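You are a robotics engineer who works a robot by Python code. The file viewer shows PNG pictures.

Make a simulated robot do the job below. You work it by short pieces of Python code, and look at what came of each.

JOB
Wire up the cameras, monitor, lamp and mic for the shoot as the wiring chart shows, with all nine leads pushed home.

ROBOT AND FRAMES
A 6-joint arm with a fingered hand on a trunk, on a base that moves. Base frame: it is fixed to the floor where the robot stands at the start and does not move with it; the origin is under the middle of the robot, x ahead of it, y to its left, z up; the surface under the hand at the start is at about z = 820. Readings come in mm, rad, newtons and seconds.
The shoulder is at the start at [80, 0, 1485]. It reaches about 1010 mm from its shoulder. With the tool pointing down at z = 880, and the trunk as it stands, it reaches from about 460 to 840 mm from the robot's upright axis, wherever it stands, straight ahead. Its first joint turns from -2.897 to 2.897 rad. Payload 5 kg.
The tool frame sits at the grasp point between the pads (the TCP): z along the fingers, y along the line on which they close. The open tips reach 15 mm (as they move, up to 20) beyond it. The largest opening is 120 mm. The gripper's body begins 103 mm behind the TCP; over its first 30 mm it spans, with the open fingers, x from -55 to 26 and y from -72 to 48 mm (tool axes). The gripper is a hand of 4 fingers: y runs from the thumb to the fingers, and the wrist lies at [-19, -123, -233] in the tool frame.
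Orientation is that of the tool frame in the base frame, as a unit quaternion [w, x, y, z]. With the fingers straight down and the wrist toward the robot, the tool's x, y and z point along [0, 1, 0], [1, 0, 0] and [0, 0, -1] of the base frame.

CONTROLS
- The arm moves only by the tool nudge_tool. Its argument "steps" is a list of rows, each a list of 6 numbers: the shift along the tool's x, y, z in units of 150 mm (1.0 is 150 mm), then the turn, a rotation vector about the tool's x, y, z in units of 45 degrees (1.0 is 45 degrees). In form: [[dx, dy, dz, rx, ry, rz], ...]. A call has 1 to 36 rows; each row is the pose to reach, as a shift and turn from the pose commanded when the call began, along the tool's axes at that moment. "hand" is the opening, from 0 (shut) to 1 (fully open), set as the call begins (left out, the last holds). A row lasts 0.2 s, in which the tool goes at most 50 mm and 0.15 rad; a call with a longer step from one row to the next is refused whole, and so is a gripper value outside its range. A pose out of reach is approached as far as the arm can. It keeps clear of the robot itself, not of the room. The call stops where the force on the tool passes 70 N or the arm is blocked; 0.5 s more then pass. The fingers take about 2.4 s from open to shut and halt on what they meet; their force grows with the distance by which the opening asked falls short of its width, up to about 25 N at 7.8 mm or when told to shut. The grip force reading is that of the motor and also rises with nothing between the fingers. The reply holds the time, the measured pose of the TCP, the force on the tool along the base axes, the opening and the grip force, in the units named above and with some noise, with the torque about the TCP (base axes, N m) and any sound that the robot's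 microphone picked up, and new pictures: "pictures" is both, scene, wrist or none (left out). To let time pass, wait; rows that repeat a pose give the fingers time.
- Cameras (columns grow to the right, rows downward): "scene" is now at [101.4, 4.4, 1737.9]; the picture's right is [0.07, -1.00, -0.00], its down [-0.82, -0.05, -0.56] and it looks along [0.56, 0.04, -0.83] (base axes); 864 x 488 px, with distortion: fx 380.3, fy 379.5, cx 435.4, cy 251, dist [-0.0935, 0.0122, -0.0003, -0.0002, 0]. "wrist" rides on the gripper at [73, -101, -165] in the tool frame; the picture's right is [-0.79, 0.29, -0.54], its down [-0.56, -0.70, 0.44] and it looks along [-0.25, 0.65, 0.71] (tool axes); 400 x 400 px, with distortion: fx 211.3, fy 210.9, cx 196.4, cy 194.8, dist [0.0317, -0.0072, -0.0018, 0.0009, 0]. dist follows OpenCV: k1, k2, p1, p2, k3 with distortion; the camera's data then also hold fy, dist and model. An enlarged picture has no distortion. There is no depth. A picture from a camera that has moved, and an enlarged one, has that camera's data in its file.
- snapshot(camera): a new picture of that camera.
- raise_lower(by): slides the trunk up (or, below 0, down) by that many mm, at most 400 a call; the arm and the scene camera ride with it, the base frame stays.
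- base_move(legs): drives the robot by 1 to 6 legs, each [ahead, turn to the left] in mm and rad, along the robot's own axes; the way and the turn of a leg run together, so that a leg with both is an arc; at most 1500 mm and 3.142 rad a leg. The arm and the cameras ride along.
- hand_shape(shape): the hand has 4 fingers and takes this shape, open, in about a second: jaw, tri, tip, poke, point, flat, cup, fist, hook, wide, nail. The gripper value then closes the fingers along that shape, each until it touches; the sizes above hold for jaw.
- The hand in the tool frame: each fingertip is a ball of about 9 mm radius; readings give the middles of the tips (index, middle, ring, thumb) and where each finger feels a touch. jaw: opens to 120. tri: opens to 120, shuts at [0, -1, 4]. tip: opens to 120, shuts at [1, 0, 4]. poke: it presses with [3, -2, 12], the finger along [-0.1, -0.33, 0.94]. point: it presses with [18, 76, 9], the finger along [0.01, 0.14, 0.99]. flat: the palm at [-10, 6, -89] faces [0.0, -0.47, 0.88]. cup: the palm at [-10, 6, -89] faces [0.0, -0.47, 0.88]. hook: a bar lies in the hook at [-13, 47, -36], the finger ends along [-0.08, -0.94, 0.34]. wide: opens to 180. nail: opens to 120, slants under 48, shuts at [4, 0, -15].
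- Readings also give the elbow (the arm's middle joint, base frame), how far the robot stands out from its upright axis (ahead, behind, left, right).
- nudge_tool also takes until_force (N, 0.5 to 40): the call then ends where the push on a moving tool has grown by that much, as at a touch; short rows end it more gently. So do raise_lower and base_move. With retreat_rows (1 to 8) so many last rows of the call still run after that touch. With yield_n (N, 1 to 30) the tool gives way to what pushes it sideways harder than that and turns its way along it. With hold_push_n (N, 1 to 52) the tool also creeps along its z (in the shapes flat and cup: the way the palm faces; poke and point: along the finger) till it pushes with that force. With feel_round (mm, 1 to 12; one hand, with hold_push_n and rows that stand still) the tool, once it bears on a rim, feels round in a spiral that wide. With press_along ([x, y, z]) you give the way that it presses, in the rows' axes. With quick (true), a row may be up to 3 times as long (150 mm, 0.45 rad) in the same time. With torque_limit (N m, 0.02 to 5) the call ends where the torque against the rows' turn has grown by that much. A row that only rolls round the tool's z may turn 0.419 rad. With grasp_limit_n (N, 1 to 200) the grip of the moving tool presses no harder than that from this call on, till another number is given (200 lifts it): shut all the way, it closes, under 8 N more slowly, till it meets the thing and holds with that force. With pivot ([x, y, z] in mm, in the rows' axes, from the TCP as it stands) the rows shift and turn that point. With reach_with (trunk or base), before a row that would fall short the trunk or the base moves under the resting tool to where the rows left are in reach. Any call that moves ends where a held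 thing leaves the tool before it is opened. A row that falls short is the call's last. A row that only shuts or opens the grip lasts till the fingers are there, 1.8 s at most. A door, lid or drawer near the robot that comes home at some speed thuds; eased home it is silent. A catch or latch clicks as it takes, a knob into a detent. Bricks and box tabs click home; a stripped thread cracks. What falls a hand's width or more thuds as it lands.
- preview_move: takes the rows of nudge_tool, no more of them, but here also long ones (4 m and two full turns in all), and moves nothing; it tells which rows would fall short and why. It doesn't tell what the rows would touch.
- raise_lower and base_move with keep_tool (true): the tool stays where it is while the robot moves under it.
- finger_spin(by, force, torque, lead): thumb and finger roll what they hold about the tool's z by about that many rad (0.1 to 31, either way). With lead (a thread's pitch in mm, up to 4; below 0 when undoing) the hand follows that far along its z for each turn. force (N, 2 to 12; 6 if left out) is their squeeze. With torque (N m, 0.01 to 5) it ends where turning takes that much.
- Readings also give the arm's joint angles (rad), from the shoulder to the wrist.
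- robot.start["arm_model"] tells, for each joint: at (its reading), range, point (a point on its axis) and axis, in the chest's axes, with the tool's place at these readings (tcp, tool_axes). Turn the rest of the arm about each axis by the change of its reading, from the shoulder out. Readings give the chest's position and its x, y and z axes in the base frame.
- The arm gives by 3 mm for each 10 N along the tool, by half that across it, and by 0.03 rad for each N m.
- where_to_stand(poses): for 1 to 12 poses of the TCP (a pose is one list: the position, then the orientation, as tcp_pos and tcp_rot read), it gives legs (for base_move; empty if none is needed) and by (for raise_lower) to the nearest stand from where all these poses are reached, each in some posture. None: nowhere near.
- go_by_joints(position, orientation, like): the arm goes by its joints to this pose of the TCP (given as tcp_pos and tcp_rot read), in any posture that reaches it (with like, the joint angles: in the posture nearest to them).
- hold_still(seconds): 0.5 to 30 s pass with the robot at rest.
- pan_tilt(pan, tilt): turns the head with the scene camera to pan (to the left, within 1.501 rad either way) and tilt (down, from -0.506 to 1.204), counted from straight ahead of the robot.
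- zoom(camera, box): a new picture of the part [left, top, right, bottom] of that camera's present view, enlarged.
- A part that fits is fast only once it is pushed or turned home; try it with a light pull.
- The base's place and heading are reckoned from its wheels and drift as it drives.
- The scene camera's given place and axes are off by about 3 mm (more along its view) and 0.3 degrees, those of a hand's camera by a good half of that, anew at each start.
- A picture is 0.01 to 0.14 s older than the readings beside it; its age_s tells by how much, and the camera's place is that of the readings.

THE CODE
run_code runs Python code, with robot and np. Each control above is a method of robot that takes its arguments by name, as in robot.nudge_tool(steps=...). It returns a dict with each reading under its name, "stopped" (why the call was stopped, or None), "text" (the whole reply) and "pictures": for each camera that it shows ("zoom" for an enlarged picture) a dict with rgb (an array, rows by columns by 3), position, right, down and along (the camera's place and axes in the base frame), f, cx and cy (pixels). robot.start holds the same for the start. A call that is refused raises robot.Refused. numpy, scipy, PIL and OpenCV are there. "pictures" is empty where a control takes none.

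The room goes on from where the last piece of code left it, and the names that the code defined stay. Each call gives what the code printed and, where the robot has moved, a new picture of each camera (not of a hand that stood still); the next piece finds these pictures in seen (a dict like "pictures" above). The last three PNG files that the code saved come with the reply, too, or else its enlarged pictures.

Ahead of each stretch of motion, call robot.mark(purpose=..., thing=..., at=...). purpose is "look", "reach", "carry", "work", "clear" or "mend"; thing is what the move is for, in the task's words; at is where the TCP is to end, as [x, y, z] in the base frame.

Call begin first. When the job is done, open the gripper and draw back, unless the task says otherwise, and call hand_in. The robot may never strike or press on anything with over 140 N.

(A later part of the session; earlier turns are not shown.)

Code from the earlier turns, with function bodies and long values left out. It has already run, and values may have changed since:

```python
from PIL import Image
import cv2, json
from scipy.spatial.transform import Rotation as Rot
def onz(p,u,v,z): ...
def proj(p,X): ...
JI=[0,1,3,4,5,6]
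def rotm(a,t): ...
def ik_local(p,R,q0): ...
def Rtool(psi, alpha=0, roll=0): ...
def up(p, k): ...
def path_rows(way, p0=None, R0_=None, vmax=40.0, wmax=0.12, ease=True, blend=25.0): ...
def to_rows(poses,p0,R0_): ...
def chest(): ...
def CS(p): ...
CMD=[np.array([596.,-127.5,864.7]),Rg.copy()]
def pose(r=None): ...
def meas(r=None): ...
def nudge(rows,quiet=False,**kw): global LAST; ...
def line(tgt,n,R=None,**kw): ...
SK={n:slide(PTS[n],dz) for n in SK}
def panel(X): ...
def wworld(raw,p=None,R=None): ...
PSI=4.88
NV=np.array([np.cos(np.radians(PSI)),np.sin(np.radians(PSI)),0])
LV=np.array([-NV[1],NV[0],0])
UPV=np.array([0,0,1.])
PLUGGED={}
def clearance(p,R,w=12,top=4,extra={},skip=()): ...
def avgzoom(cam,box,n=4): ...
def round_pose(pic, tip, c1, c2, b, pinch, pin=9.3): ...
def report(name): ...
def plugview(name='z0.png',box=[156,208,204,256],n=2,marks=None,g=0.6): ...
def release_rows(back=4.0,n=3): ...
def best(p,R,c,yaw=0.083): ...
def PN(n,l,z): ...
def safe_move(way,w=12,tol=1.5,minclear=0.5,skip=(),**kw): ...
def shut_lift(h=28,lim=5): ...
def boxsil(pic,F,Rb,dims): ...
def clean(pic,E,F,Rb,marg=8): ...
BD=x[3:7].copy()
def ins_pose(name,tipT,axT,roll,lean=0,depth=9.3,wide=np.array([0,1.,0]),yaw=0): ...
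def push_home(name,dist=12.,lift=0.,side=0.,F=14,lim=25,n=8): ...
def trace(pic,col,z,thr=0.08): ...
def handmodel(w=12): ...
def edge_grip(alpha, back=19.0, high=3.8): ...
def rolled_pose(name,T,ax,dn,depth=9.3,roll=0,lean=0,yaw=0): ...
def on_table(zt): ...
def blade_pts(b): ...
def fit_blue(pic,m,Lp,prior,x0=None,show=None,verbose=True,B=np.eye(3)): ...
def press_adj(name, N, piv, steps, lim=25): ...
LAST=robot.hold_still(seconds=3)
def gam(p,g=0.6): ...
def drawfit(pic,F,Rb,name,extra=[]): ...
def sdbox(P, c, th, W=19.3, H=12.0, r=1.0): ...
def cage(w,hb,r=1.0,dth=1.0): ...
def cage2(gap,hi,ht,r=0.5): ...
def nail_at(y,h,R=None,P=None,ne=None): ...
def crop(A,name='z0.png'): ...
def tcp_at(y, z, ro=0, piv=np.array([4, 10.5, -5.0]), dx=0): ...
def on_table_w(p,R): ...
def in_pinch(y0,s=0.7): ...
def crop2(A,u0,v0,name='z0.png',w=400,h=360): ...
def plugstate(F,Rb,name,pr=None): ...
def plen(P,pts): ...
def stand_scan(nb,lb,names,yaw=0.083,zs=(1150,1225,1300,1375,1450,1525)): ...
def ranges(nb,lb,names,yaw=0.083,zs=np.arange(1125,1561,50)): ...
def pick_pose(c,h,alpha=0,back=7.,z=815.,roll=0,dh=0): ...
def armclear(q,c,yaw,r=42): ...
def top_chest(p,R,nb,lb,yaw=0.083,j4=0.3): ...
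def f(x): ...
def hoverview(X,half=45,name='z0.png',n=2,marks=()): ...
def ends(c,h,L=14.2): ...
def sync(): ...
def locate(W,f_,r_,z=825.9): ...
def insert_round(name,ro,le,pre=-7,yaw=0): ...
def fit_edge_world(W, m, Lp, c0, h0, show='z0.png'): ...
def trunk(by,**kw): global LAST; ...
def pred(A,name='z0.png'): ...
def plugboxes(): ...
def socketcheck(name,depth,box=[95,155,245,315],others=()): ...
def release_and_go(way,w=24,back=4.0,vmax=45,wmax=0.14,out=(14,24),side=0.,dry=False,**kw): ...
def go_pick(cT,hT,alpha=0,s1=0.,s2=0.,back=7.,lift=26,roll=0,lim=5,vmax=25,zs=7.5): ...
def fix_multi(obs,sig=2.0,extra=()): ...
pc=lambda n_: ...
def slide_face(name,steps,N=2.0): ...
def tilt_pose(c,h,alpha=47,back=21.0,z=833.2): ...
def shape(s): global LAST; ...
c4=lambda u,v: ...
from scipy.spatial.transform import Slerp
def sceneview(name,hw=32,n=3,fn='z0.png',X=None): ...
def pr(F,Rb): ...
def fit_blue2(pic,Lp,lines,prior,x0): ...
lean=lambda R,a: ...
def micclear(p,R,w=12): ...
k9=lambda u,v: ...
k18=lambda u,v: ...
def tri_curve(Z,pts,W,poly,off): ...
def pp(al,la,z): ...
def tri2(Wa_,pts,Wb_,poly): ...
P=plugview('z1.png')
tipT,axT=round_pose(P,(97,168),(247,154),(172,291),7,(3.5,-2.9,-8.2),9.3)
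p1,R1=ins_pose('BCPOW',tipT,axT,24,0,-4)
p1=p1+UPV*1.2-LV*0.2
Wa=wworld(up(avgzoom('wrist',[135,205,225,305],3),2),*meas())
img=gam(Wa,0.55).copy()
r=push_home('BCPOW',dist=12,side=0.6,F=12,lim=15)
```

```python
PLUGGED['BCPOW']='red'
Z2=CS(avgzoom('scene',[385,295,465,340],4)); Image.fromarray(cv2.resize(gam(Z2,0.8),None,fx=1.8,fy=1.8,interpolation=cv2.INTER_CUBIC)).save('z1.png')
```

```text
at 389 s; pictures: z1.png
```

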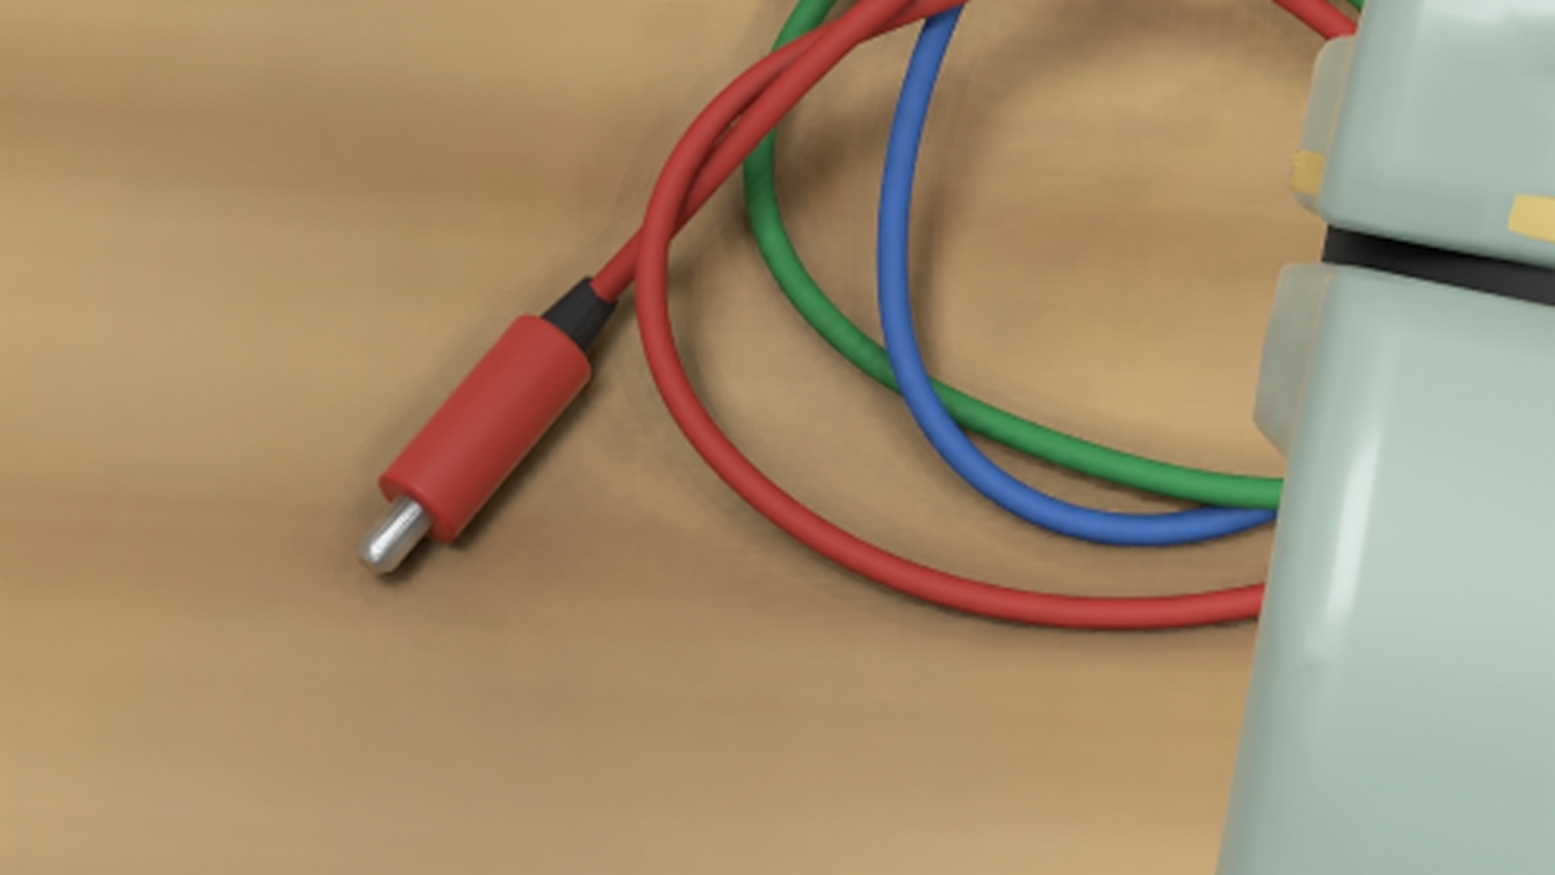

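```python
cr,hr=locate(Z2,k18(417,511),k18(556,346))
pk,Rk=pick_pose(cr,hr); ph=pk+UPV*48; p0,R0_=pose(); sl=Slerp([0,1],Rot.from_matrix([R0_,Rk]))
way=[(PN(-55,-35,965),lean(sl(0.1).as_matrix(),6)),(PN(-120,60,955),lean(sl(0.55).as_matrix(),4)),(ph+UPV*25,sl(0.95).as_matrix()),(ph,Rk)]
release_and_go(way,w=22,back=6,side=-1.5,dry=True,out=(10,26))
print([clearance(p,R,22,2,skip=['plug BCPOW','relief BCPOW']) for p,R in release_rows(6)][-1])
import inspect
def pv(poses):
    r=robot.preview_move(steps=to_rows(poses,*pose())); print(r['text'][:600])
pv(way+[(pk,Rk)])
```

```text
[581.1 130.4 825.9] [-169.4  154.9  825.9] hd 152.0 len 27.7
rows 26 ik err 0.0 qmin [ 0.09 -0.03  1.64 -0.22 -1.91 -0.96] qmax [ 0.21  0.4   2.21  0.56 -1.58  1.43] clear [(25.4, 'index', 'relief BCPOW'), (41.9, 'index', 'relief BCPOW')]
[(8.9, 'index', 'shelf'), (9.5, 'thumb', 'plug BCVID')]
every row is in reach
fingertips at the last pose, as now bent (base frame): [[592.0, 136.0, 829.0], [600.0, 118.0, 884.0], [618.0, 106.0, 893.0], [583.0, 115.0, 831.0]]
at 389 s; pictures: scene, wrist
```

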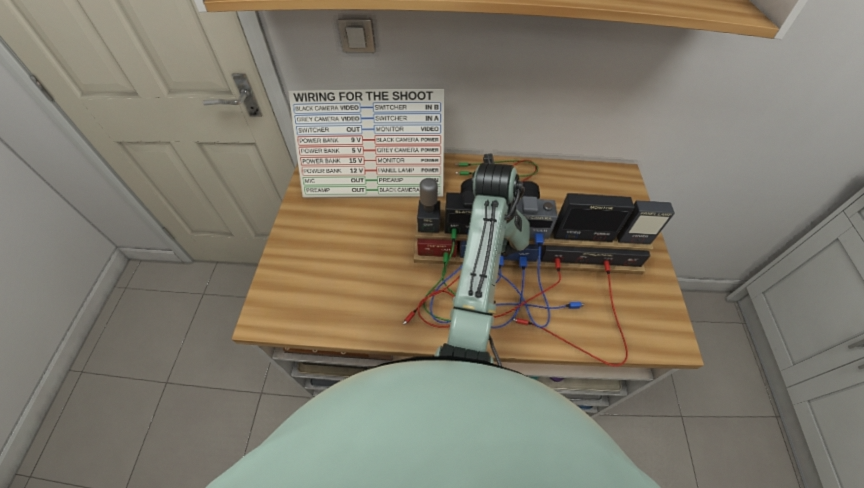

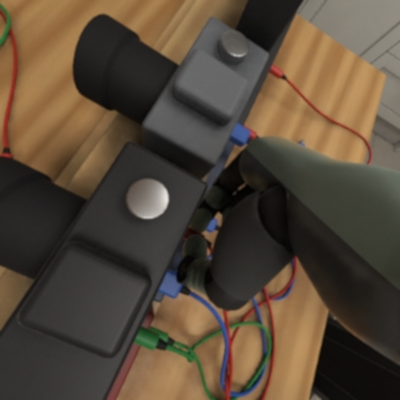

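```python
robot.mark(purpose='reach',thing='red lead plug for grey camera POWER',at=[float(v) for v in pk])
r=release_and_go(way,w=22,back=6,side=-1.5,out=(10,26))
W2=hoverview(cr,half=55,marks=ends(cr,hr),name='z1.png')
Z3=CS(avgzoom('scene',[440,215,600,345],3)); Image.fromarray(cv2.resize(gam(Z3,0.8),None,fx=1.9,fy=1.9,interpolation=cv2.INTER_CUBIC)).save('z2.png')
```

```text
rows 26 ik err 0.0 qmin [ 0.09 -0.03  1.64 -0.22 -1.91 -0.96] qmax [ 0.21  0.4   2.21  0.56 -1.58  1.43] clear [(25.4, 'index', 'relief BCPOW'), (41.9, 'index', 'relief BCPOW')]
t 394.4 p [592.5 126.9 863. ] F [0.0, -0.7, -0.6] T [0.0, 0.0, -0.01] w 22.7 ff 0.1 stop None
   tips [3.8, 20.3, -13.7] [2.7, -20.4, -15.4] q [0.089, -0.021, 0.0, 1.97, 0.562, -1.606, -0.969]
   > joints allow a turn about the tool's z of: [2.269, -0.698]
   cmd [590.962 126.305 863.   ] fk [591.013 127.235 861.332] dR [ 0.     0.    -0.001]
sync preview [591.4 126.2 863.5] meas [591.8 127.1 862.2] dR [ 0.05  0.04 -0.06]
mark [264.6 320.3]
mark [318.7 353. ]
mark [477.4 448.7]
mark [525.7 477.9]
at 394 s; pictures: scene, wrist, z1.png, z2.png
```

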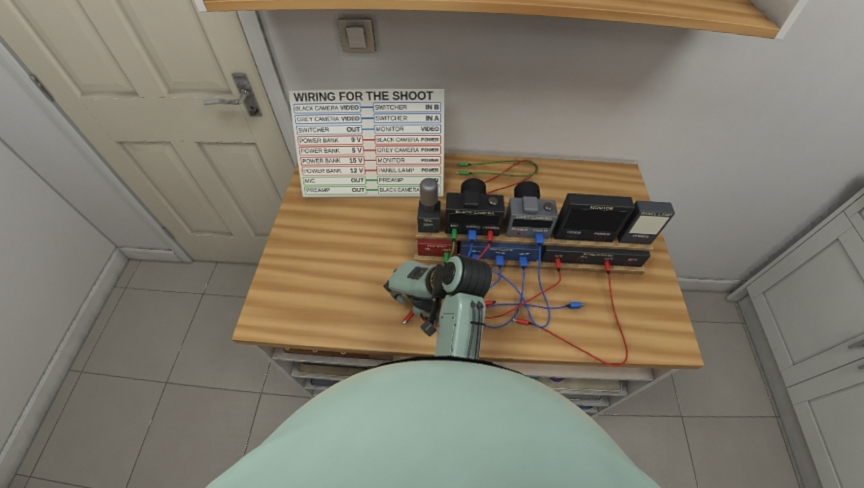

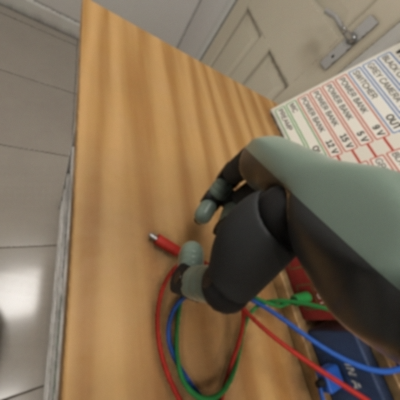

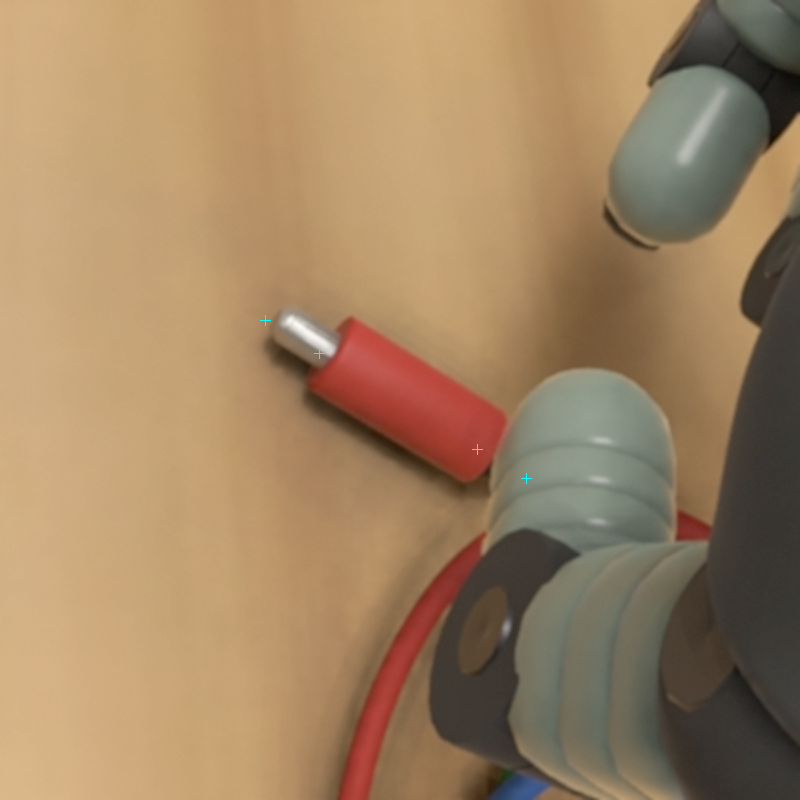

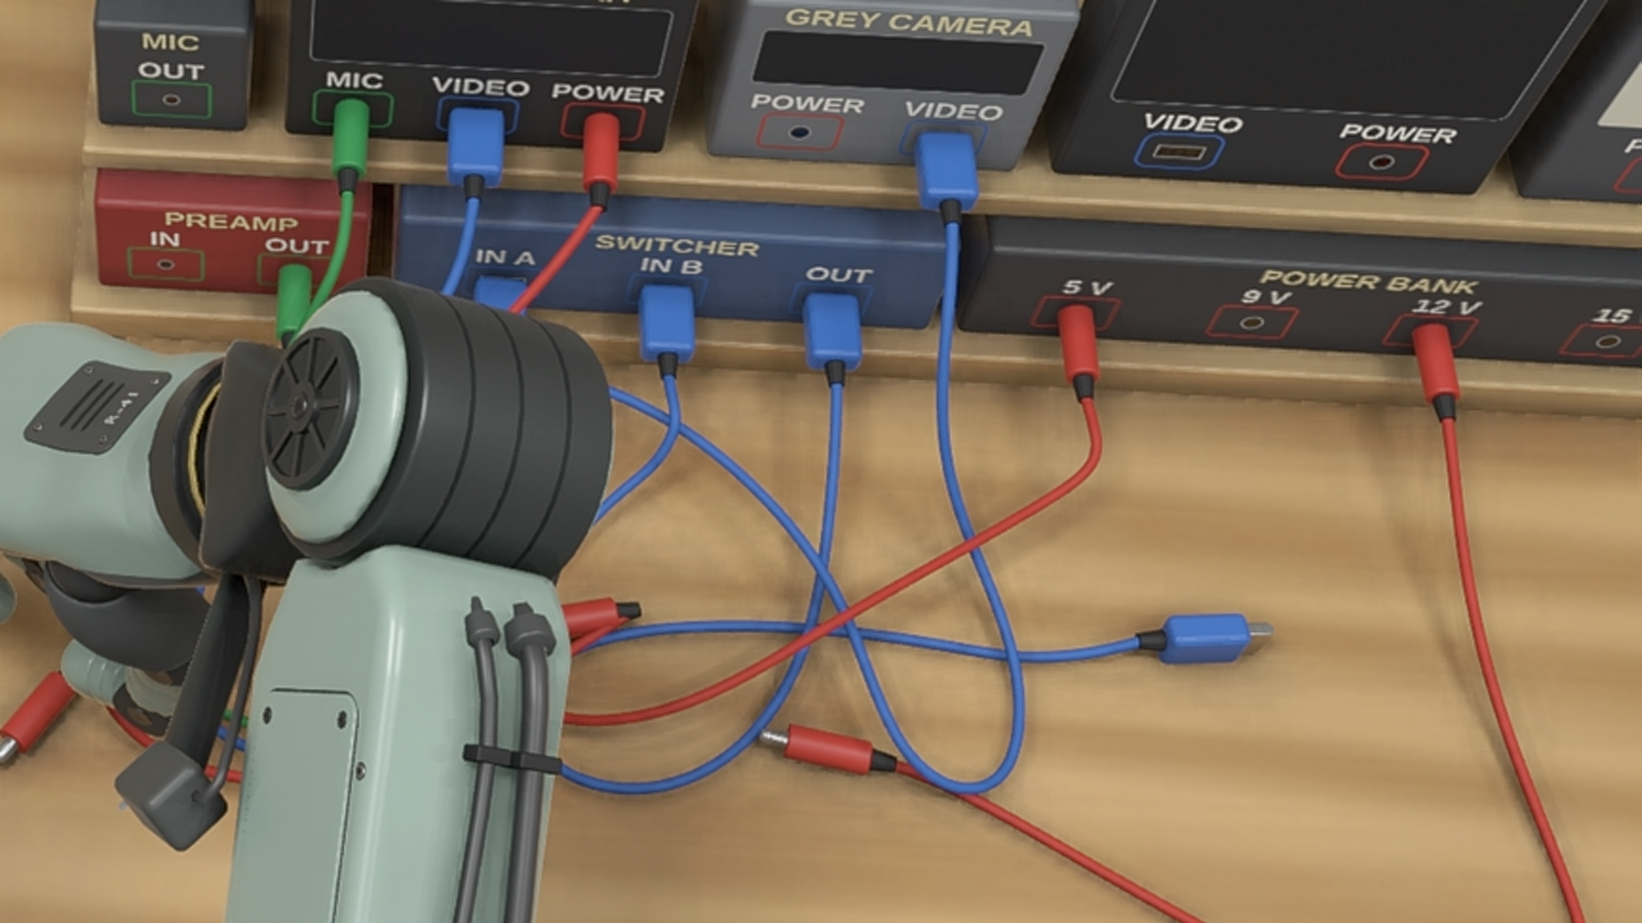

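```python
cr,hr=locate(W2,(329,352),(487,448)); Rp=Rtool(hr,0); Fp=cr+Rp[:,0]*14
for uv in [(480,548),(440,587),(395,660),(360,750)]: print([(Rp.T@(onz(W2,*uv,z)-Fp))[:2].round(0) for z in (822,828)])
go_pick(cr,hr,s1=-2.5,s2=-1.5,back=6.5,lift=0)
r=shut_lift(26)
P=plugview('z0.png')
```

```text
[582.8 130.6 825.9] [-167.8  154.9  825.9] hd 151.9 len 28.5
[array([-35., -12.]), array([-32., -15.])]
[array([-31., -20.]), array([-29., -23.])]
[array([-29., -32.]), array([-26., -34.])]
[array([-29., -45.]), array([-27., -46.])]
near None [0.4, -0.6, -0.3] None
down z 813.7 [0.1, 0.8, 1.5] [[9.2, 14.3, -5.6], None, None, None] stopped in row 5: th
shut: w 5.7 ff 5.2 touch [[5.0, 5.3, -10.9], None, None, [4.0, -7.4, -14.1]] z 813.1
lift: w 4.9 ff 5.1 touch [[3.6, 4.2, -12.0], None, None, [4.2, -7.6, -14.6]] tips [4.9, 9.4, -14.0] [3.1, -14.9, -16.2] stop None
at 400 s; pictures: scene, wrist, z0.png
```

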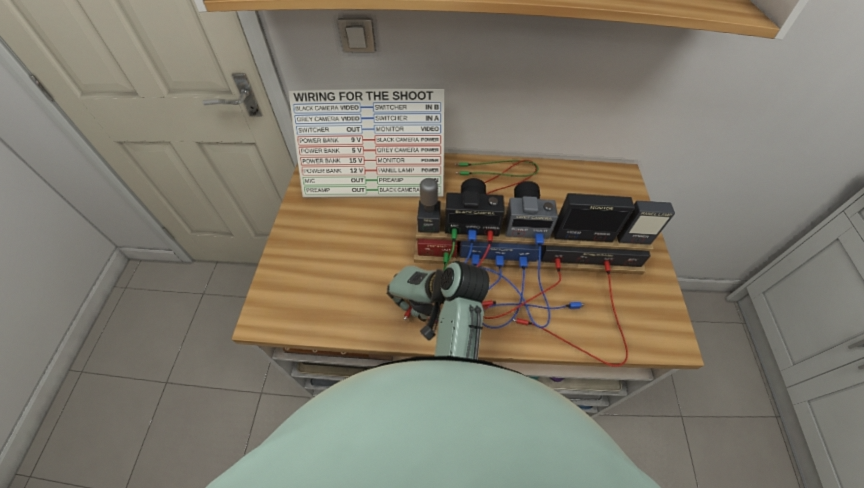

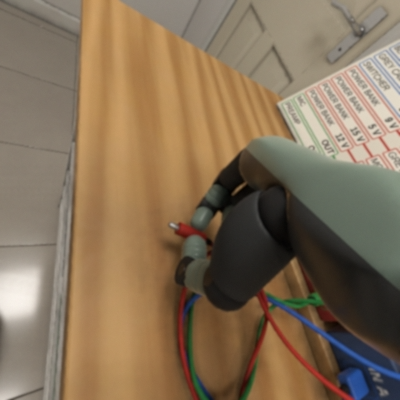

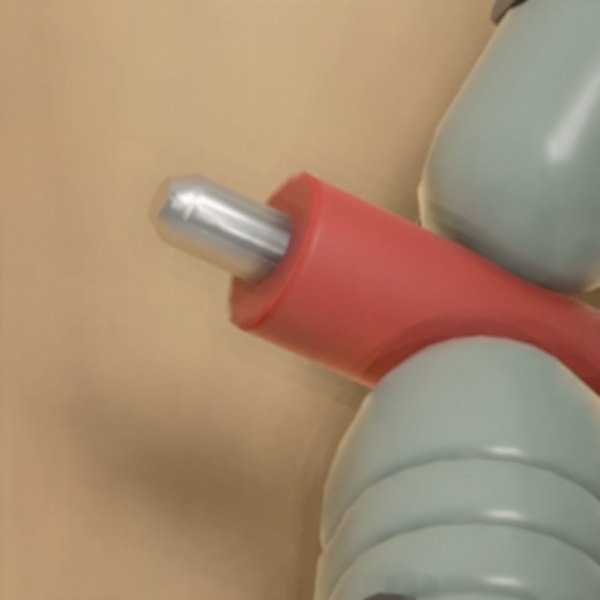

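```python
tipT,axT=round_pose(P,(161,203),(306,173),(240,326),26,(3.8,-2.0,-12.),9.3)
for ro in (0,-8,-14):
  for le in (0,4,8):
    p,R=ins_pose('GCPOW',tipT,axT,ro,le,9.3); q,e=best(p-NV*24,R,chest()[0]); print(ro,le,round(e,1),q[JI].round(2),clearance(p,R,12,3),clearance(p-NV*5,R,22,1))
p1,R1=ins_pose('GCPOW',tipT,axT,-10,6,-15)
way=[(PN(-170,120,890),Rtool(125,0)),(PN(-150,20,925),Rtool(70,5)),(PN(-90,-80,925),Rtool(22,14,-4)),(p1-NV*16+UPV*2,lean(R1,3)),(p1,R1)]
c_,yaw=chest(); Rz=rotm(UPV,yaw); q=np.array(LAST['joint angles'])
for p,R in path_rows(way,vmax=30,wmax=0.13):
    q,e=ik_local(Rz.T@(p-c_),Rz.T@R,q); print(panel(p).round(0),panel(p+R@tipT).round(0),round(e,1),q[JI].round(2),clearance(p,R,12,1))
```

```text
face [ 21.872  -4.975 -11.308] tip [ 31.042  -6.484 -10.956] yaw -9.3 pitch 2.2 dia 11.72 grip behind face 18.3 miss 0.0 tip px [157.236 200.727]
0 0 0.0 [ 0.08  0.44  1.48 -0.68 -1.87  1.44] [(-4.3, 'thumb', 'GC'), (-3.8, 'thumb', 'BC'), (0.0, 'index', 'plug GCVID')] [(-4.2, 'index', 'plug GCVID')]
0 4 0.0 [ 0.08  0.41  1.53 -0.67 -1.83  1.47] [(-0.5, 'index', 'plug GCVID'), (-0.0, 'thumb', 'GC'), (0.9, 'thumb', 'BC')] [(-4.9, 'index', 'plug GCVID')]
0 8 0.0 [ 0.08  0.37  1.58 -0.65 -1.78  1.51] [(-1.3, 'index', 'plug GCVID'), (4.6, 'thumb', 'GC'), (5.3, 'index', 'relief GCVID')] [(-4.8, 'index', 'plug GCVID')]
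-8 0 0.0 [ 0.03  0.43  1.45 -0.82 -1.83  1.48] [(-6.7, 'thumb', 'BC'), (-0.3, 'thumb', 'GC'), (3.3, 'index', 'plug GCVID')] [(-1.7, 'thumb', 'BC')]
-8 4 0.0 [ 0.03  0.39  1.5  -0.81 -1.79  1.53] [(-1.8, 'thumb', 'BC'), (2.1, 'index', 'plug GCVID'), (3.5, 'thumb', 'GC')] [(-1.3, 'index', 'plug GCVID')]
-8 8 0.0 [ 0.03  0.36  1.54 -0.8  -1.75  1.57] [(1.3, 'index', 'plug GCVID'), (3.1, 'thumb', 'BC'), (6.0, 'thumb', 'shelf')] [(-2.4, 'index', 'plug GCVID')]
-14 0 0.0 [-0.01  0.42  1.41 -0.92 -1.81  1.52] [(-6.7, 'thumb', 'BC'), (-3.5, 'flange', 'michead'), (5.1, 'thumb', 'GC')] [(-1.7, 'thumb', 'BC')]
-14 4 0.0 [-0.01  0.39  1.45 -0.91 -1.77  1.57] [(-2.1, 'thumb', 'BC'), (2.4, 'flange', 'michead'), (4.9, 'index', 'plug GCVID')] [(2.2, 'index', 'plug GCVID')]
-14 8 0.0 [-0.01  0.35  1.49 -0.9  -1.73  1.62] [(2.3, 'thumb', 'BC'), (3.7, 'index', 'plug GCVID'), (4.1, 'thumb', 'shelf')] [(0.8, 'index', 'plug GCVID')]
[-160.  147.  847.] [-188.  161.  858.] 0.0 [ 0.09 -0.05  1.96  0.54 -1.54 -0.93] [(32.8, 'index', 'table')]
[-163.  139.  860.] [-190.  156.  871.] 0.0 [ 0.1  -0.08  2.03  0.49 -1.52 -0.82] [(46.0, 'index', 'table')]
[-166.  130.  874.] [-191.  150.  885.] 0.0 [ 0.1  -0.11  2.1   0.43 -1.5  -0.69] [(60.0, 'index', 'table')]
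[-169.  121.  886.] [-190.  144.  897.] 0.0 [ 0.1  -0.13  2.16  0.37 -1.49 -0.58] [(72.1, 'index', 'table')]
[-168.  110.  894.] [-187.  135.  905.] 0.0 [ 0.1  -0.15  2.19  0.32 -1.48 -0.47] [(79.5, 'thumb', 'table')]
[-165.   97.  898.] [-181.  124.  910.] 0.0 [ 0.11 -0.16  2.21  0.26 -1.46 -0.36] [(84.1, 'thumb', 'table')]
[-163.   84.  903.] [-175.  113.  915.] 0.0 [ 0.12 -0.16  2.23  0.21 -1.45 -0.25] [(88.6, 'thumb', 'table')]
[-160.   70.  907.] [-168.  101.  920.] 0.0 [ 0.12 -0.16  2.25  0.14 -1.44 -0.13] [(93.3, 'thumb', 'table')]
[-158.   58.  912.] [-162.   88.  924.] 0.0 [ 0.12 -0.16  2.26  0.08 -1.44 -0.02] [(97.8, 'thumb', 'table')]
[-155.   44.  917.] [-155.   75.  929.] 0.0 [ 0.12 -0.15  2.27  0.   -1.46  0.1 ] [(99.5, 'index', 'relief BCVID')]
[-152.   31.  921.] [-149.   62.  934.] 0.0 [ 0.12 -0.14  2.27 -0.06 -1.48  0.22] [(98.5, 'index', 'relief BCVID')]
[-148.   18.  924.] [-141.   48.  938.] 0.0 [ 0.12 -0.13  2.27 -0.13 -1.49  0.33] [(98.4, 'index', 'relief BCVID')]
[-140.    3.  925.] [-130.   32.  939.] 0.0 [ 0.11 -0.12  2.25 -0.2  -1.48  0.44] [(94.1, 'index', 'relief BCPOW')]
[-131.  -11.  925.] [-118.   16.  940.] 0.0 [ 0.11 -0.1   2.22 -0.26 -1.48  0.56] [(88.4, 'index', 'relief BCPOW')]
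[-122.  -27.  925.] [-106.   -2.  940.] 0.0 [ 0.11 -0.08  2.19 -0.33 -1.48  0.68] [(83.8, 'index', 'relief BCPOW')]
[-113.  -41.  925.] [-95. -18. 941.] 0.0 [ 0.11 -0.05  2.16 -0.4  -1.49  0.79] [(82.8, 'index', 'relief BCPOW')]
[-104.  -56.  925.] [-83. -36. 942.] 0.0 [ 0.11 -0.02  2.12 -0.46 -1.5   0.92] [(83.4, 'index', 'relief BCPOW')]
[-95. -71. 925.] [-72. -53. 942.] 0.0 [ 0.11  0.01  2.07 -0.52 -1.53  1.03] [(81.0, 'index', 'relief GCVID')]
[-85. -81. 923.] [-60. -67. 941.] 0.0 [ 0.09  0.06  2.01 -0.59 -1.56  1.15] [(69.0, 'index', 'relief GCVID')]
[-71. -88. 920.] [-44. -76. 937.] 0.0 [ 0.06  0.12  1.91 -0.68 -1.61  1.27] [(56.4, 'index', 'relief GCVID')]
[-57. -93. 916.] [-30. -85. 933.] 0.0 [ 0.04  0.19  1.81 -0.75 -1.67  1.39] [(42.1, 'thumb', 'relief BCPOW')]
[-43. -99. 913.] [-14. -93. 929.] 0.0 [ 0.02  0.26  1.68 -0.81 -1.72  1.51] [(26.5, 'thumb', 'relief BCPOW')]
[ -29. -102.  910.] [  0. -98. 926.] 0.0 [ 0.01  0.33  1.57 -0.83 -1.76  1.57] [(17.6, 'thumb', 'relief BCPOW')]
[ -19. -102.  909.] [ 10. -99. 924.] 0.0 [ 0.01  0.37  1.5  -0.84 -1.76  1.56] [(12.9, 'index', 'relief GCVID')]
at 400 s; pictures: none, as the robot has not moved
```

```python
p1,R1=ins_pose('GCPOW',tipT,axT,-12,8,-15,yaw=4)
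way=[(PN(-170,120,890),Rtool(125,0)),(PN(-150,20,925),Rtool(70,5)),(PN(-90,-80,925),Rtool(22,14,-4)),(p1-NV*16+UPV*2,lean(R1,3)),(p1,R1)]
robot.mark(purpose='carry',thing='red lead plug to grey camera POWER',at=[float(v) for v in p1])
r=safe_move(way,vmax=30,wmax=0.13,hand=0,grasp_limit_n=12,minclear=4)
sync(); P=plugview('z1.png')
Z3=CS(avgzoom('scene',[400,215,600,345],3)); Image.fromarray(cv2.resize(gam(Z3,0.8),None,fx=1.9,fy=1.9,interpolation=cv2.INTER_CUBIC)).save('z2.png')
```

```text
ik err 0.0 q end [ 0.01  0.33  1.55 -0.85 -1.69  1.54] clear (10.6, 'index', 'relief GCVID')
t 405.1 p [ 753.  -117.6  908.7] F [-0.1, -0.5, 0.3] T [0.0, 0.0, 0.03] w 3.7 ff 12.0 stop None
   tips [6.4, 11.1, -14.4] [2.7, -13.7, -17.5] q [0.01, 0.323, 0.0, 1.555, -0.855, -1.691, 1.548]
   > touch: [[4.0, 3.2, -11.5], -, -, [3.7, -6.6, -13.9]]
   > joints allow a turn about the tool's z of: [0.698, -3.491]
   cmd [ 753.515 -115.318  907.827] fk [ 751.807 -116.225  907.487] dR [-0.295 -0.14  -0.304]
sync preview [ 752.7 -116.9  907.4] meas [ 752.4 -116.9  908.1] dR [-0.15 -0.08 -0.01]
at 405 s; pictures: scene, wrist, z1.png, z2.png
```

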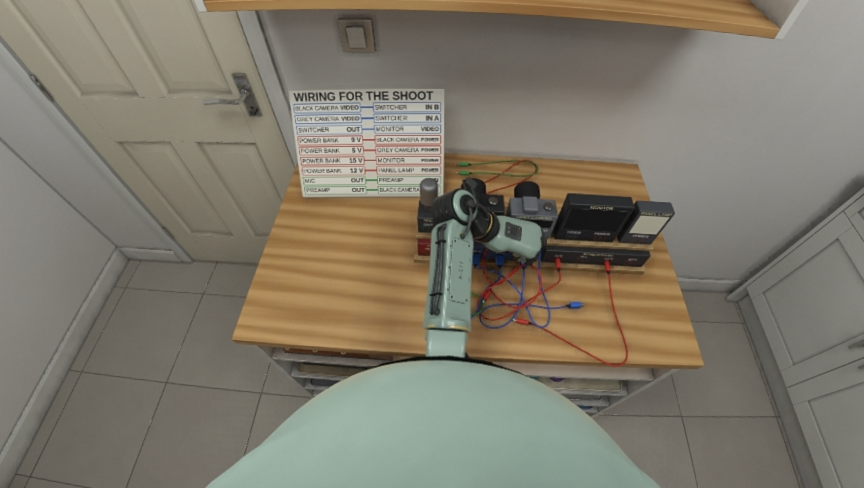

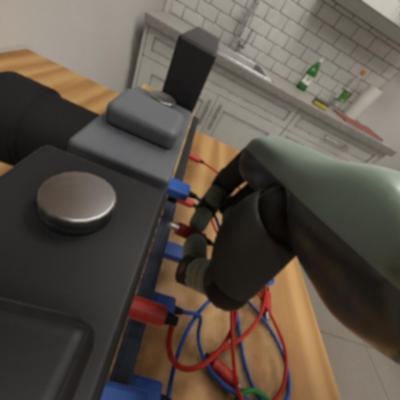

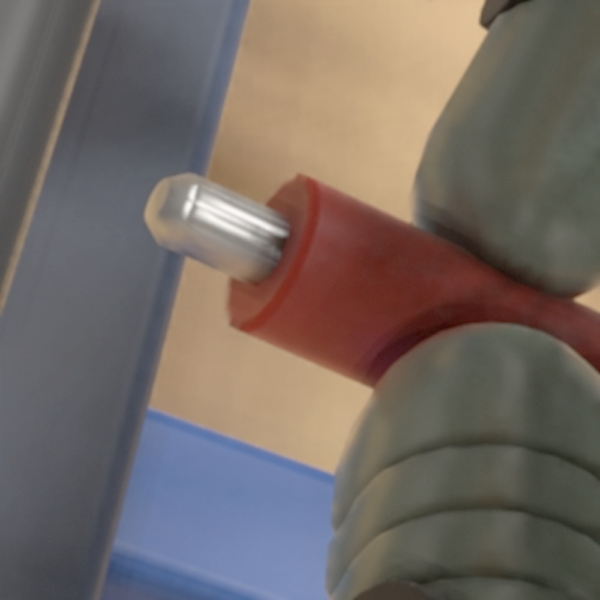

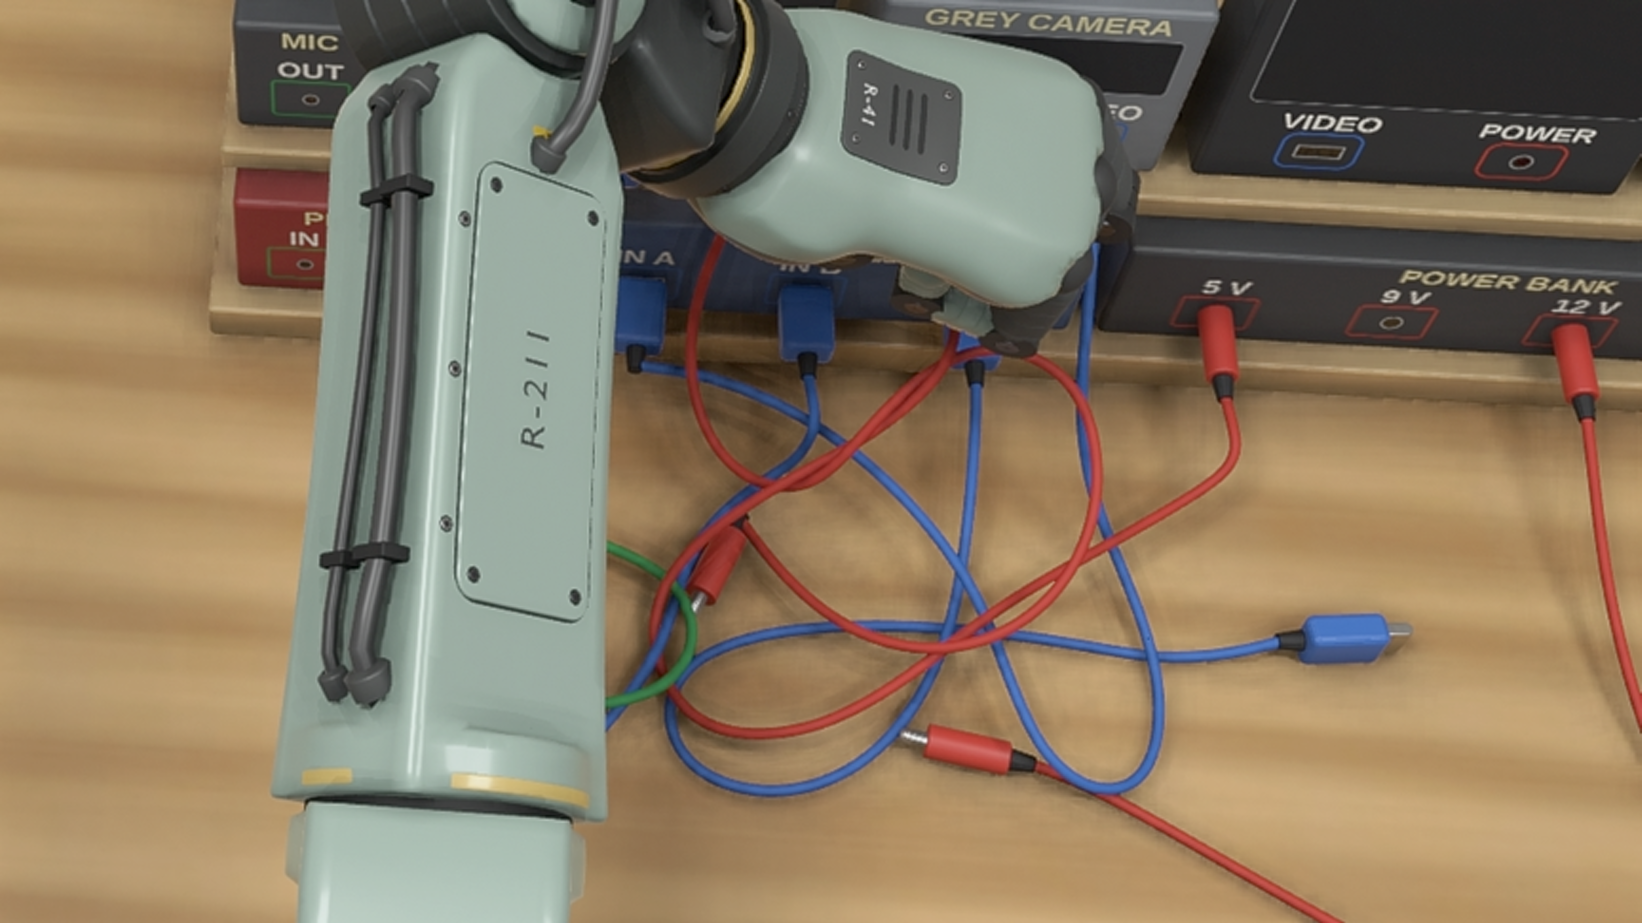

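```python
tipT,axT=round_pose(P,(156,205),(303,175),(238,328),27,(4.0,-1.4,-11.5),9.3); report('GCPOW')
Wa=wworld(up(avgzoom('wrist',[150,170,240,260],3),2)); img=gam(Wa,0.55).copy()
for n_ in ('GCVID','SWB','SWOUT'):
    P_,H=boxsil(Wa,SK[n_],Rtool(PSI,0),BD); cv2.polylines(img,[P_[H.vertices].round().astype(np.int32)],True,(255,255,0),1)
u,v=proj(Wa,SK['GCPOW']); cv2.drawMarker(img,(int(round(u)),int(round(v))),(0,255,255),cv2.MARKER_CROSS,11,1); print(u,v)
Image.fromarray(img).save('z0.png')
Wb=wworld(up(avgzoom('wrist',[115,270,195,350],3),2)); img=gam(Wb,0.55).copy()
for dn_ in (0,28):
    pts=np.array([proj(Wb,SK['BCPOW']-NV*dn_+5.95*(LV*np.cos(a)+UPV*np.sin(a))) for a in np.linspace(0,2*np.pi,40)]); cv2.polylines(img,[pts.round().astype(np.int32)],True,(255,255,0),1)
Image.fromarray(img).save('z1.png'); print(panel(Wa['position']))
for ro in (-9,-12,-15):
  for le,ya in ((7,4),(7,7),(10,4)):
    p,R=ins_pose('GCPOW',tipT,axT,ro,le,9.8,yaw=ya); print(ro,le,ya,clearance(p,R,11,4))
```

```text
face [ 21.82   -4.907 -10.794] tip [ 30.974  -6.527 -10.53 ] yaw -10.0 pitch 1.6 dia 11.72 grip behind face 18.2 miss 0.4 tip px [155.11  203.804]
   tip rel socket: meas [-16.2  -1.6  -0.1] cmd [-16.1  -1.6  -0.5] F panel [-0.1 -0.5  0.3]
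7.531745657707972 435.6627101661617
[  32.323   22.234 1065.713]
-9 7 4 [(0.7, 'index', 'plug GCVID'), (3.4, 'thumb', 'BC'), (7.0, 'thumb', 'shelf'), (7.3, 'thumb', 'GC')]
-9 7 7 [(-0.9, 'index', 'plug GCVID'), (5.9, 'thumb', 'BC'), (7.2, 'thumb', 'shelf'), (7.3, 'index', 'relief GCVID')]
-9 10 4 [(0.0, 'index', 'plug GCVID'), (5.6, 'thumb', 'shelf'), (7.0, 'thumb', 'BC'), (7.4, 'thumb', 'GC')]
-12 7 4 [(2.0, 'index', 'plug GCVID'), (3.4, 'thumb', 'BC'), (6.3, 'thumb', 'shelf'), (7.2, 'thumb', 'GC')]
-12 7 7 [(0.5, 'index', 'plug GCVID'), (5.9, 'thumb', 'BC'), (6.5, 'thumb', 'shelf'), (8.4, 'index', 'relief GCVID')]
-12 10 4 [(1.2, 'index', 'plug GCVID'), (4.9, 'thumb', 'shelf'), (6.8, 'thumb', 'BC'), (7.2, 'thumb', 'GC')]
-15 7 4 [(3.3, 'thumb', 'BC'), (3.4, 'index', 'plug GCVID'), (5.0, 'thumb', 'shelf'), (7.0, 'thumb', 'GC')]
-15 7 7 [(1.9, 'index', 'plug GCVID'), (5.6, 'thumb', 'shelf'), (6.0, 'thumb', 'BC'), (8.6, 'thumb', 'GC')]
-15 10 4 [(2.5, 'index', 'plug GCVID'), (3.8, 'thumb', 'shelf'), (6.5, 'thumb', 'BC'), (6.9, 'thumb', 'GC')]
at 405 s; pictures: z0.png, z1.png
```

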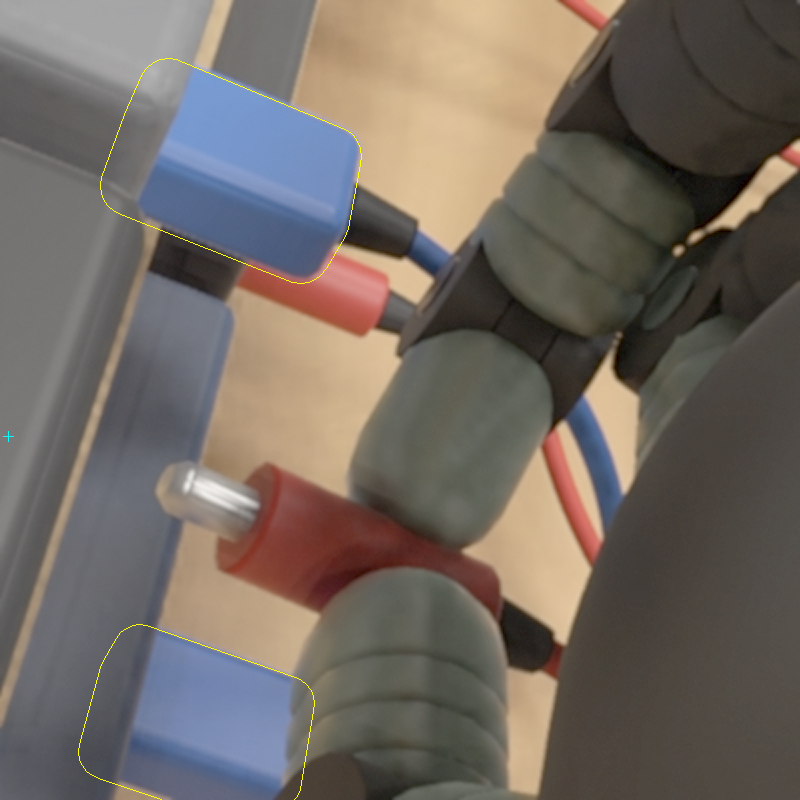

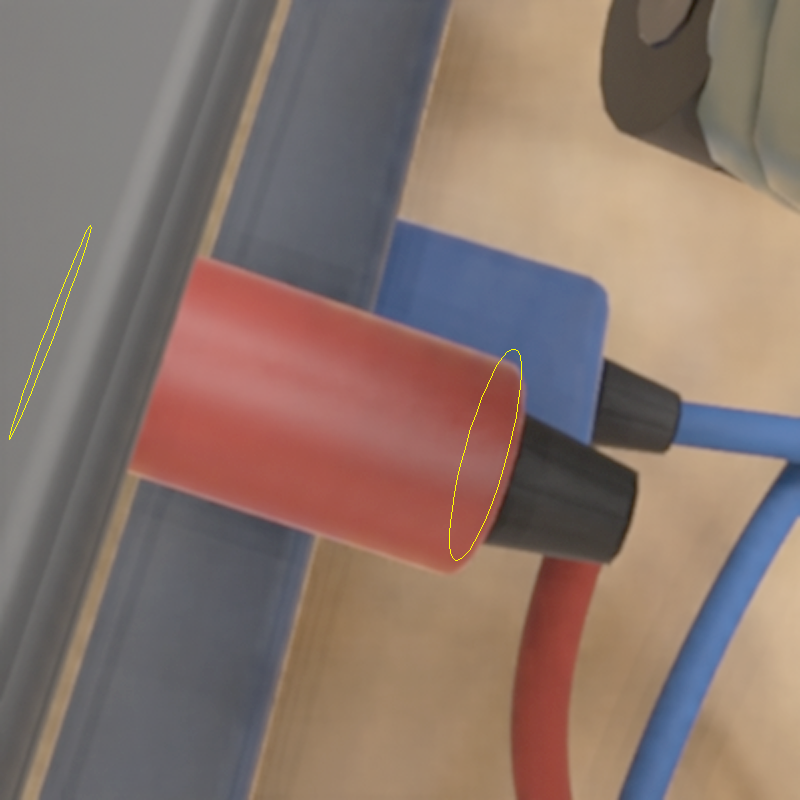

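```python
p1,R1=ins_pose('GCPOW',tipT,axT,-15,6,-4,yaw=4); p1=p1+UPV*1.0+LV*0.4
robot.mark(purpose='work',thing='push the red plug into grey camera POWER',at=[float(v) for v in p1+NV*13.3])
r=line(p1,2,R=R1,quiet=True); report('GCPOW')
r=line(p1+NV*9,6,until_force=3,quiet=True); CMD[1]=R1; print(r['stopped'],r['fingertips'][0],r['fingertips'][3],r['finger_force'],r.get('touch')); report('GCPOW')
P2=plugview('z1.png',marks=[tipT,tipT-axT*9.3,tipT-axT*37.3])
```

```text
tip rel socket: meas [-3.2  1.   1.2] cmd [-4.   0.4  1. ] F panel [-0.9 -0.4 -0.6]
stopped in row 6: the force on the tool changed by as much as was asked; the commanded pose now lies on the row's line, as far along as the tool got [6.4, 11.1, -14.4] [2.7, -13.7, -17.5] 11.9 [[3.1, 2.5, -11.6], None, None, [3.8, -6.9, -13.2]]
   tip rel socket: meas [ 2.3 -0.1  0.6] cmd [ 2.3 -0.1  0.7] F panel [-1.8 -0.7 -1.3]
at 408 s; pictures: scene, wrist, z1.png
```

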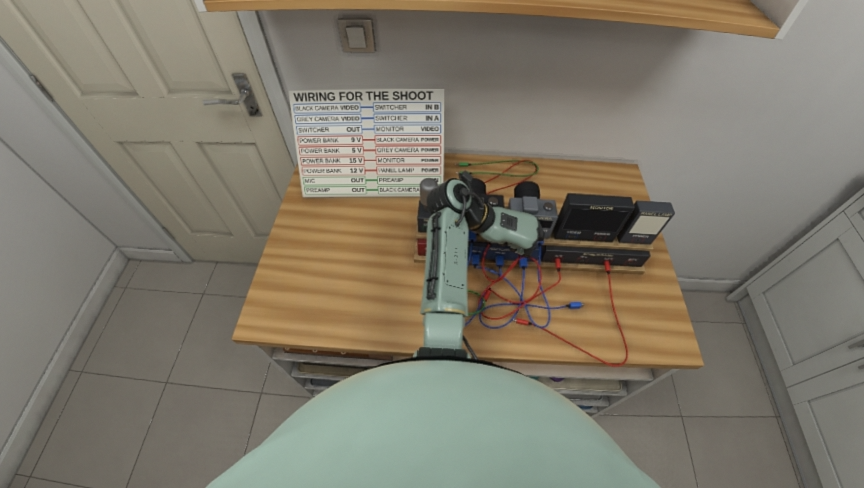

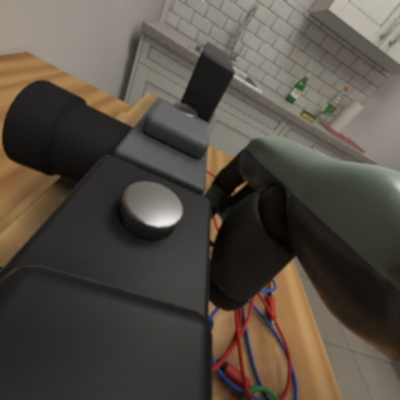

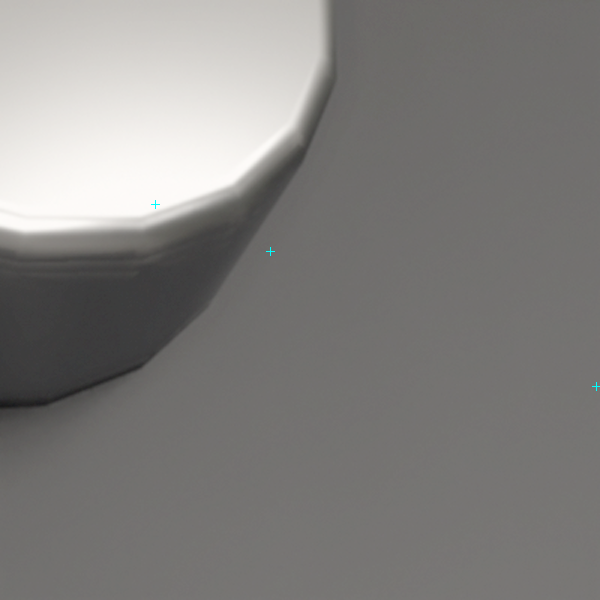

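```python
def push_lean(name,dist,dlean=0.,dyaw=0.,piv=np.array([4.0,-1.4,-11.5]),F=12,lim=17,n=8,side=0.,lift=0.):
    p0,R0_=pose(); c0=p0+R0_@piv; poses=[]
    for k in range(1,n+1):
        s_=min(1,k/(n*0.55)); R=rotm(UPV,np.radians(dyaw*s_))@lean(R0_,dlean*s_); poses.append((c0+NV*dist*k/n+(LV*side+UPV*lift)*s_-R@piv,R))
    r=nudge(to_rows(poses,p0,R0_),until_force=F,hand=0,grasp_limit_n=lim,quiet=True); CMD[1]=poses[-1][1] if r['stopped'] is None else meas()[1]
    print('push: stop',r['stopped'],'| heard',[l for l in r['text'].split('\n') if 'heard' in l],'w',r['width'],'ff',r['finger_force'],'touch',r.get('touch'),'T',r['ft_torque'],r['fingertips'][0],r['fingertips'][3]); report(name); return r
r=push_lean('GCPOW',11,dlean=2.5,side=0.6,lift=0.8)
```

```text
push: stop None | heard [] w 2.8 ff 16.6 touch [[2.7, 2.9, -10.3], None, None, [3.1, -7.1, -11.8]] T [0.03, -0.12, 0.04] [6.4, 11.1, -14.4] [0.1, -13.0, -17.0]
   tip rel socket: meas [ 7.  -0.2  2.1] cmd [13.1  0.5  2.7] F panel [-11.4   0.4  -1.6]
at 410 s; pictures: scene, wrist
```

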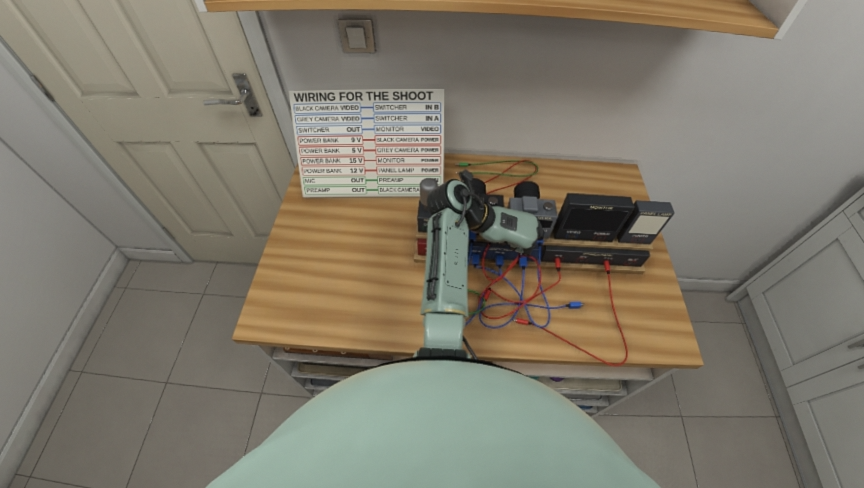

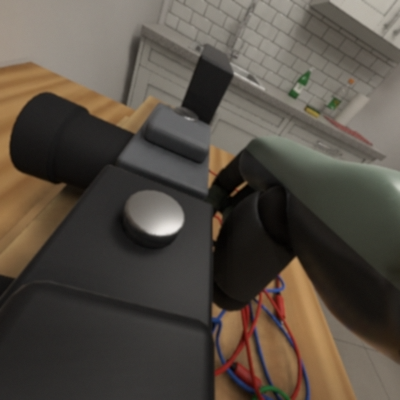

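```python
CMD[0]=meas()[0]*0+CMD[0]
r=line(CMD[0]+NV*3.5,4,until_force=6,hand=0,grasp_limit_n=22,quiet=True)
print('stop',r['stopped'],'| heard',[l for l in r['text'].split('\n') if 'heard' in l],'w',r['width'],'ff',r['finger_force'],'touch',r.get('touch'),'T',r['ft_torque'],r['fingertips'][0],r['fingertips'][3]); report('GCPOW')
```

```text
stop None | heard [] w 2.5 ff 22.0 touch [[3.3, 3.9, -10.8], None, None, [2.3, -7.7, -11.8]] T [0.0, -0.15, 0.04] [5.4, 10.3, -14.2] [-0.9, -12.8, -17.2]
   tip rel socket: meas [9.1 1.5 3.1] cmd [16.6  0.5  2.7] F panel [-16.6  -0.7   0.9]
at 411 s; pictures: scene, wrist
```

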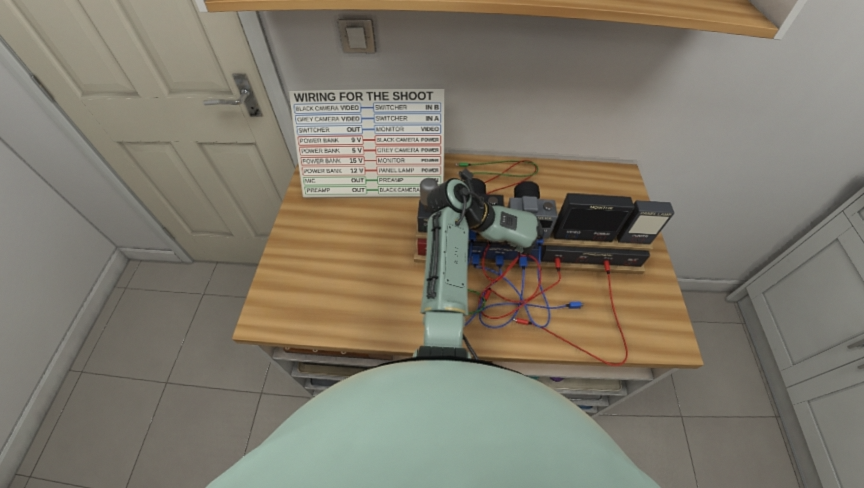

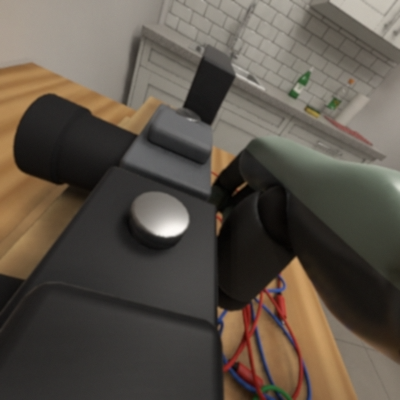

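```python
Wa=wworld(up(avgzoom('wrist',[190,185,250,245],4),2),*meas()); img=gam(Wa,0.5).copy()
for dn_,col in ((28,(0,255,255)),(33,(0,255,0)),(37.3,(255,255,0))):
    pts=np.array([proj(Wa,SK['GCPOW']-NV*dn_+5.95*(LV*np.cos(a)+UPV*np.sin(a))) for a in np.linspace(0,2*np.pi,40)]); cv2.polylines(img,[pts.round().astype(np.int32)],True,col,1)
Image.fromarray(img).save('z1.png')
Z=sceneview('GCPOW',X=SK['GCPOW']-NV*45)
print(clearance(*meas(),11,4))
```

```text
socket px [644.4 365.5] px/mm n,l,z [array([-0.53, -6.74]), array([-8.29, -0.44]), array([ 1.55, -4.72])]
[(5.3, 'thumb', 'BC'), (5.8, 'index', 'plug GCVID'), (7.6, 'thumb', 'GC'), (7.7, 'thumb', 'shelf')]
at 411 s; pictures: z1.png, z0.png
```

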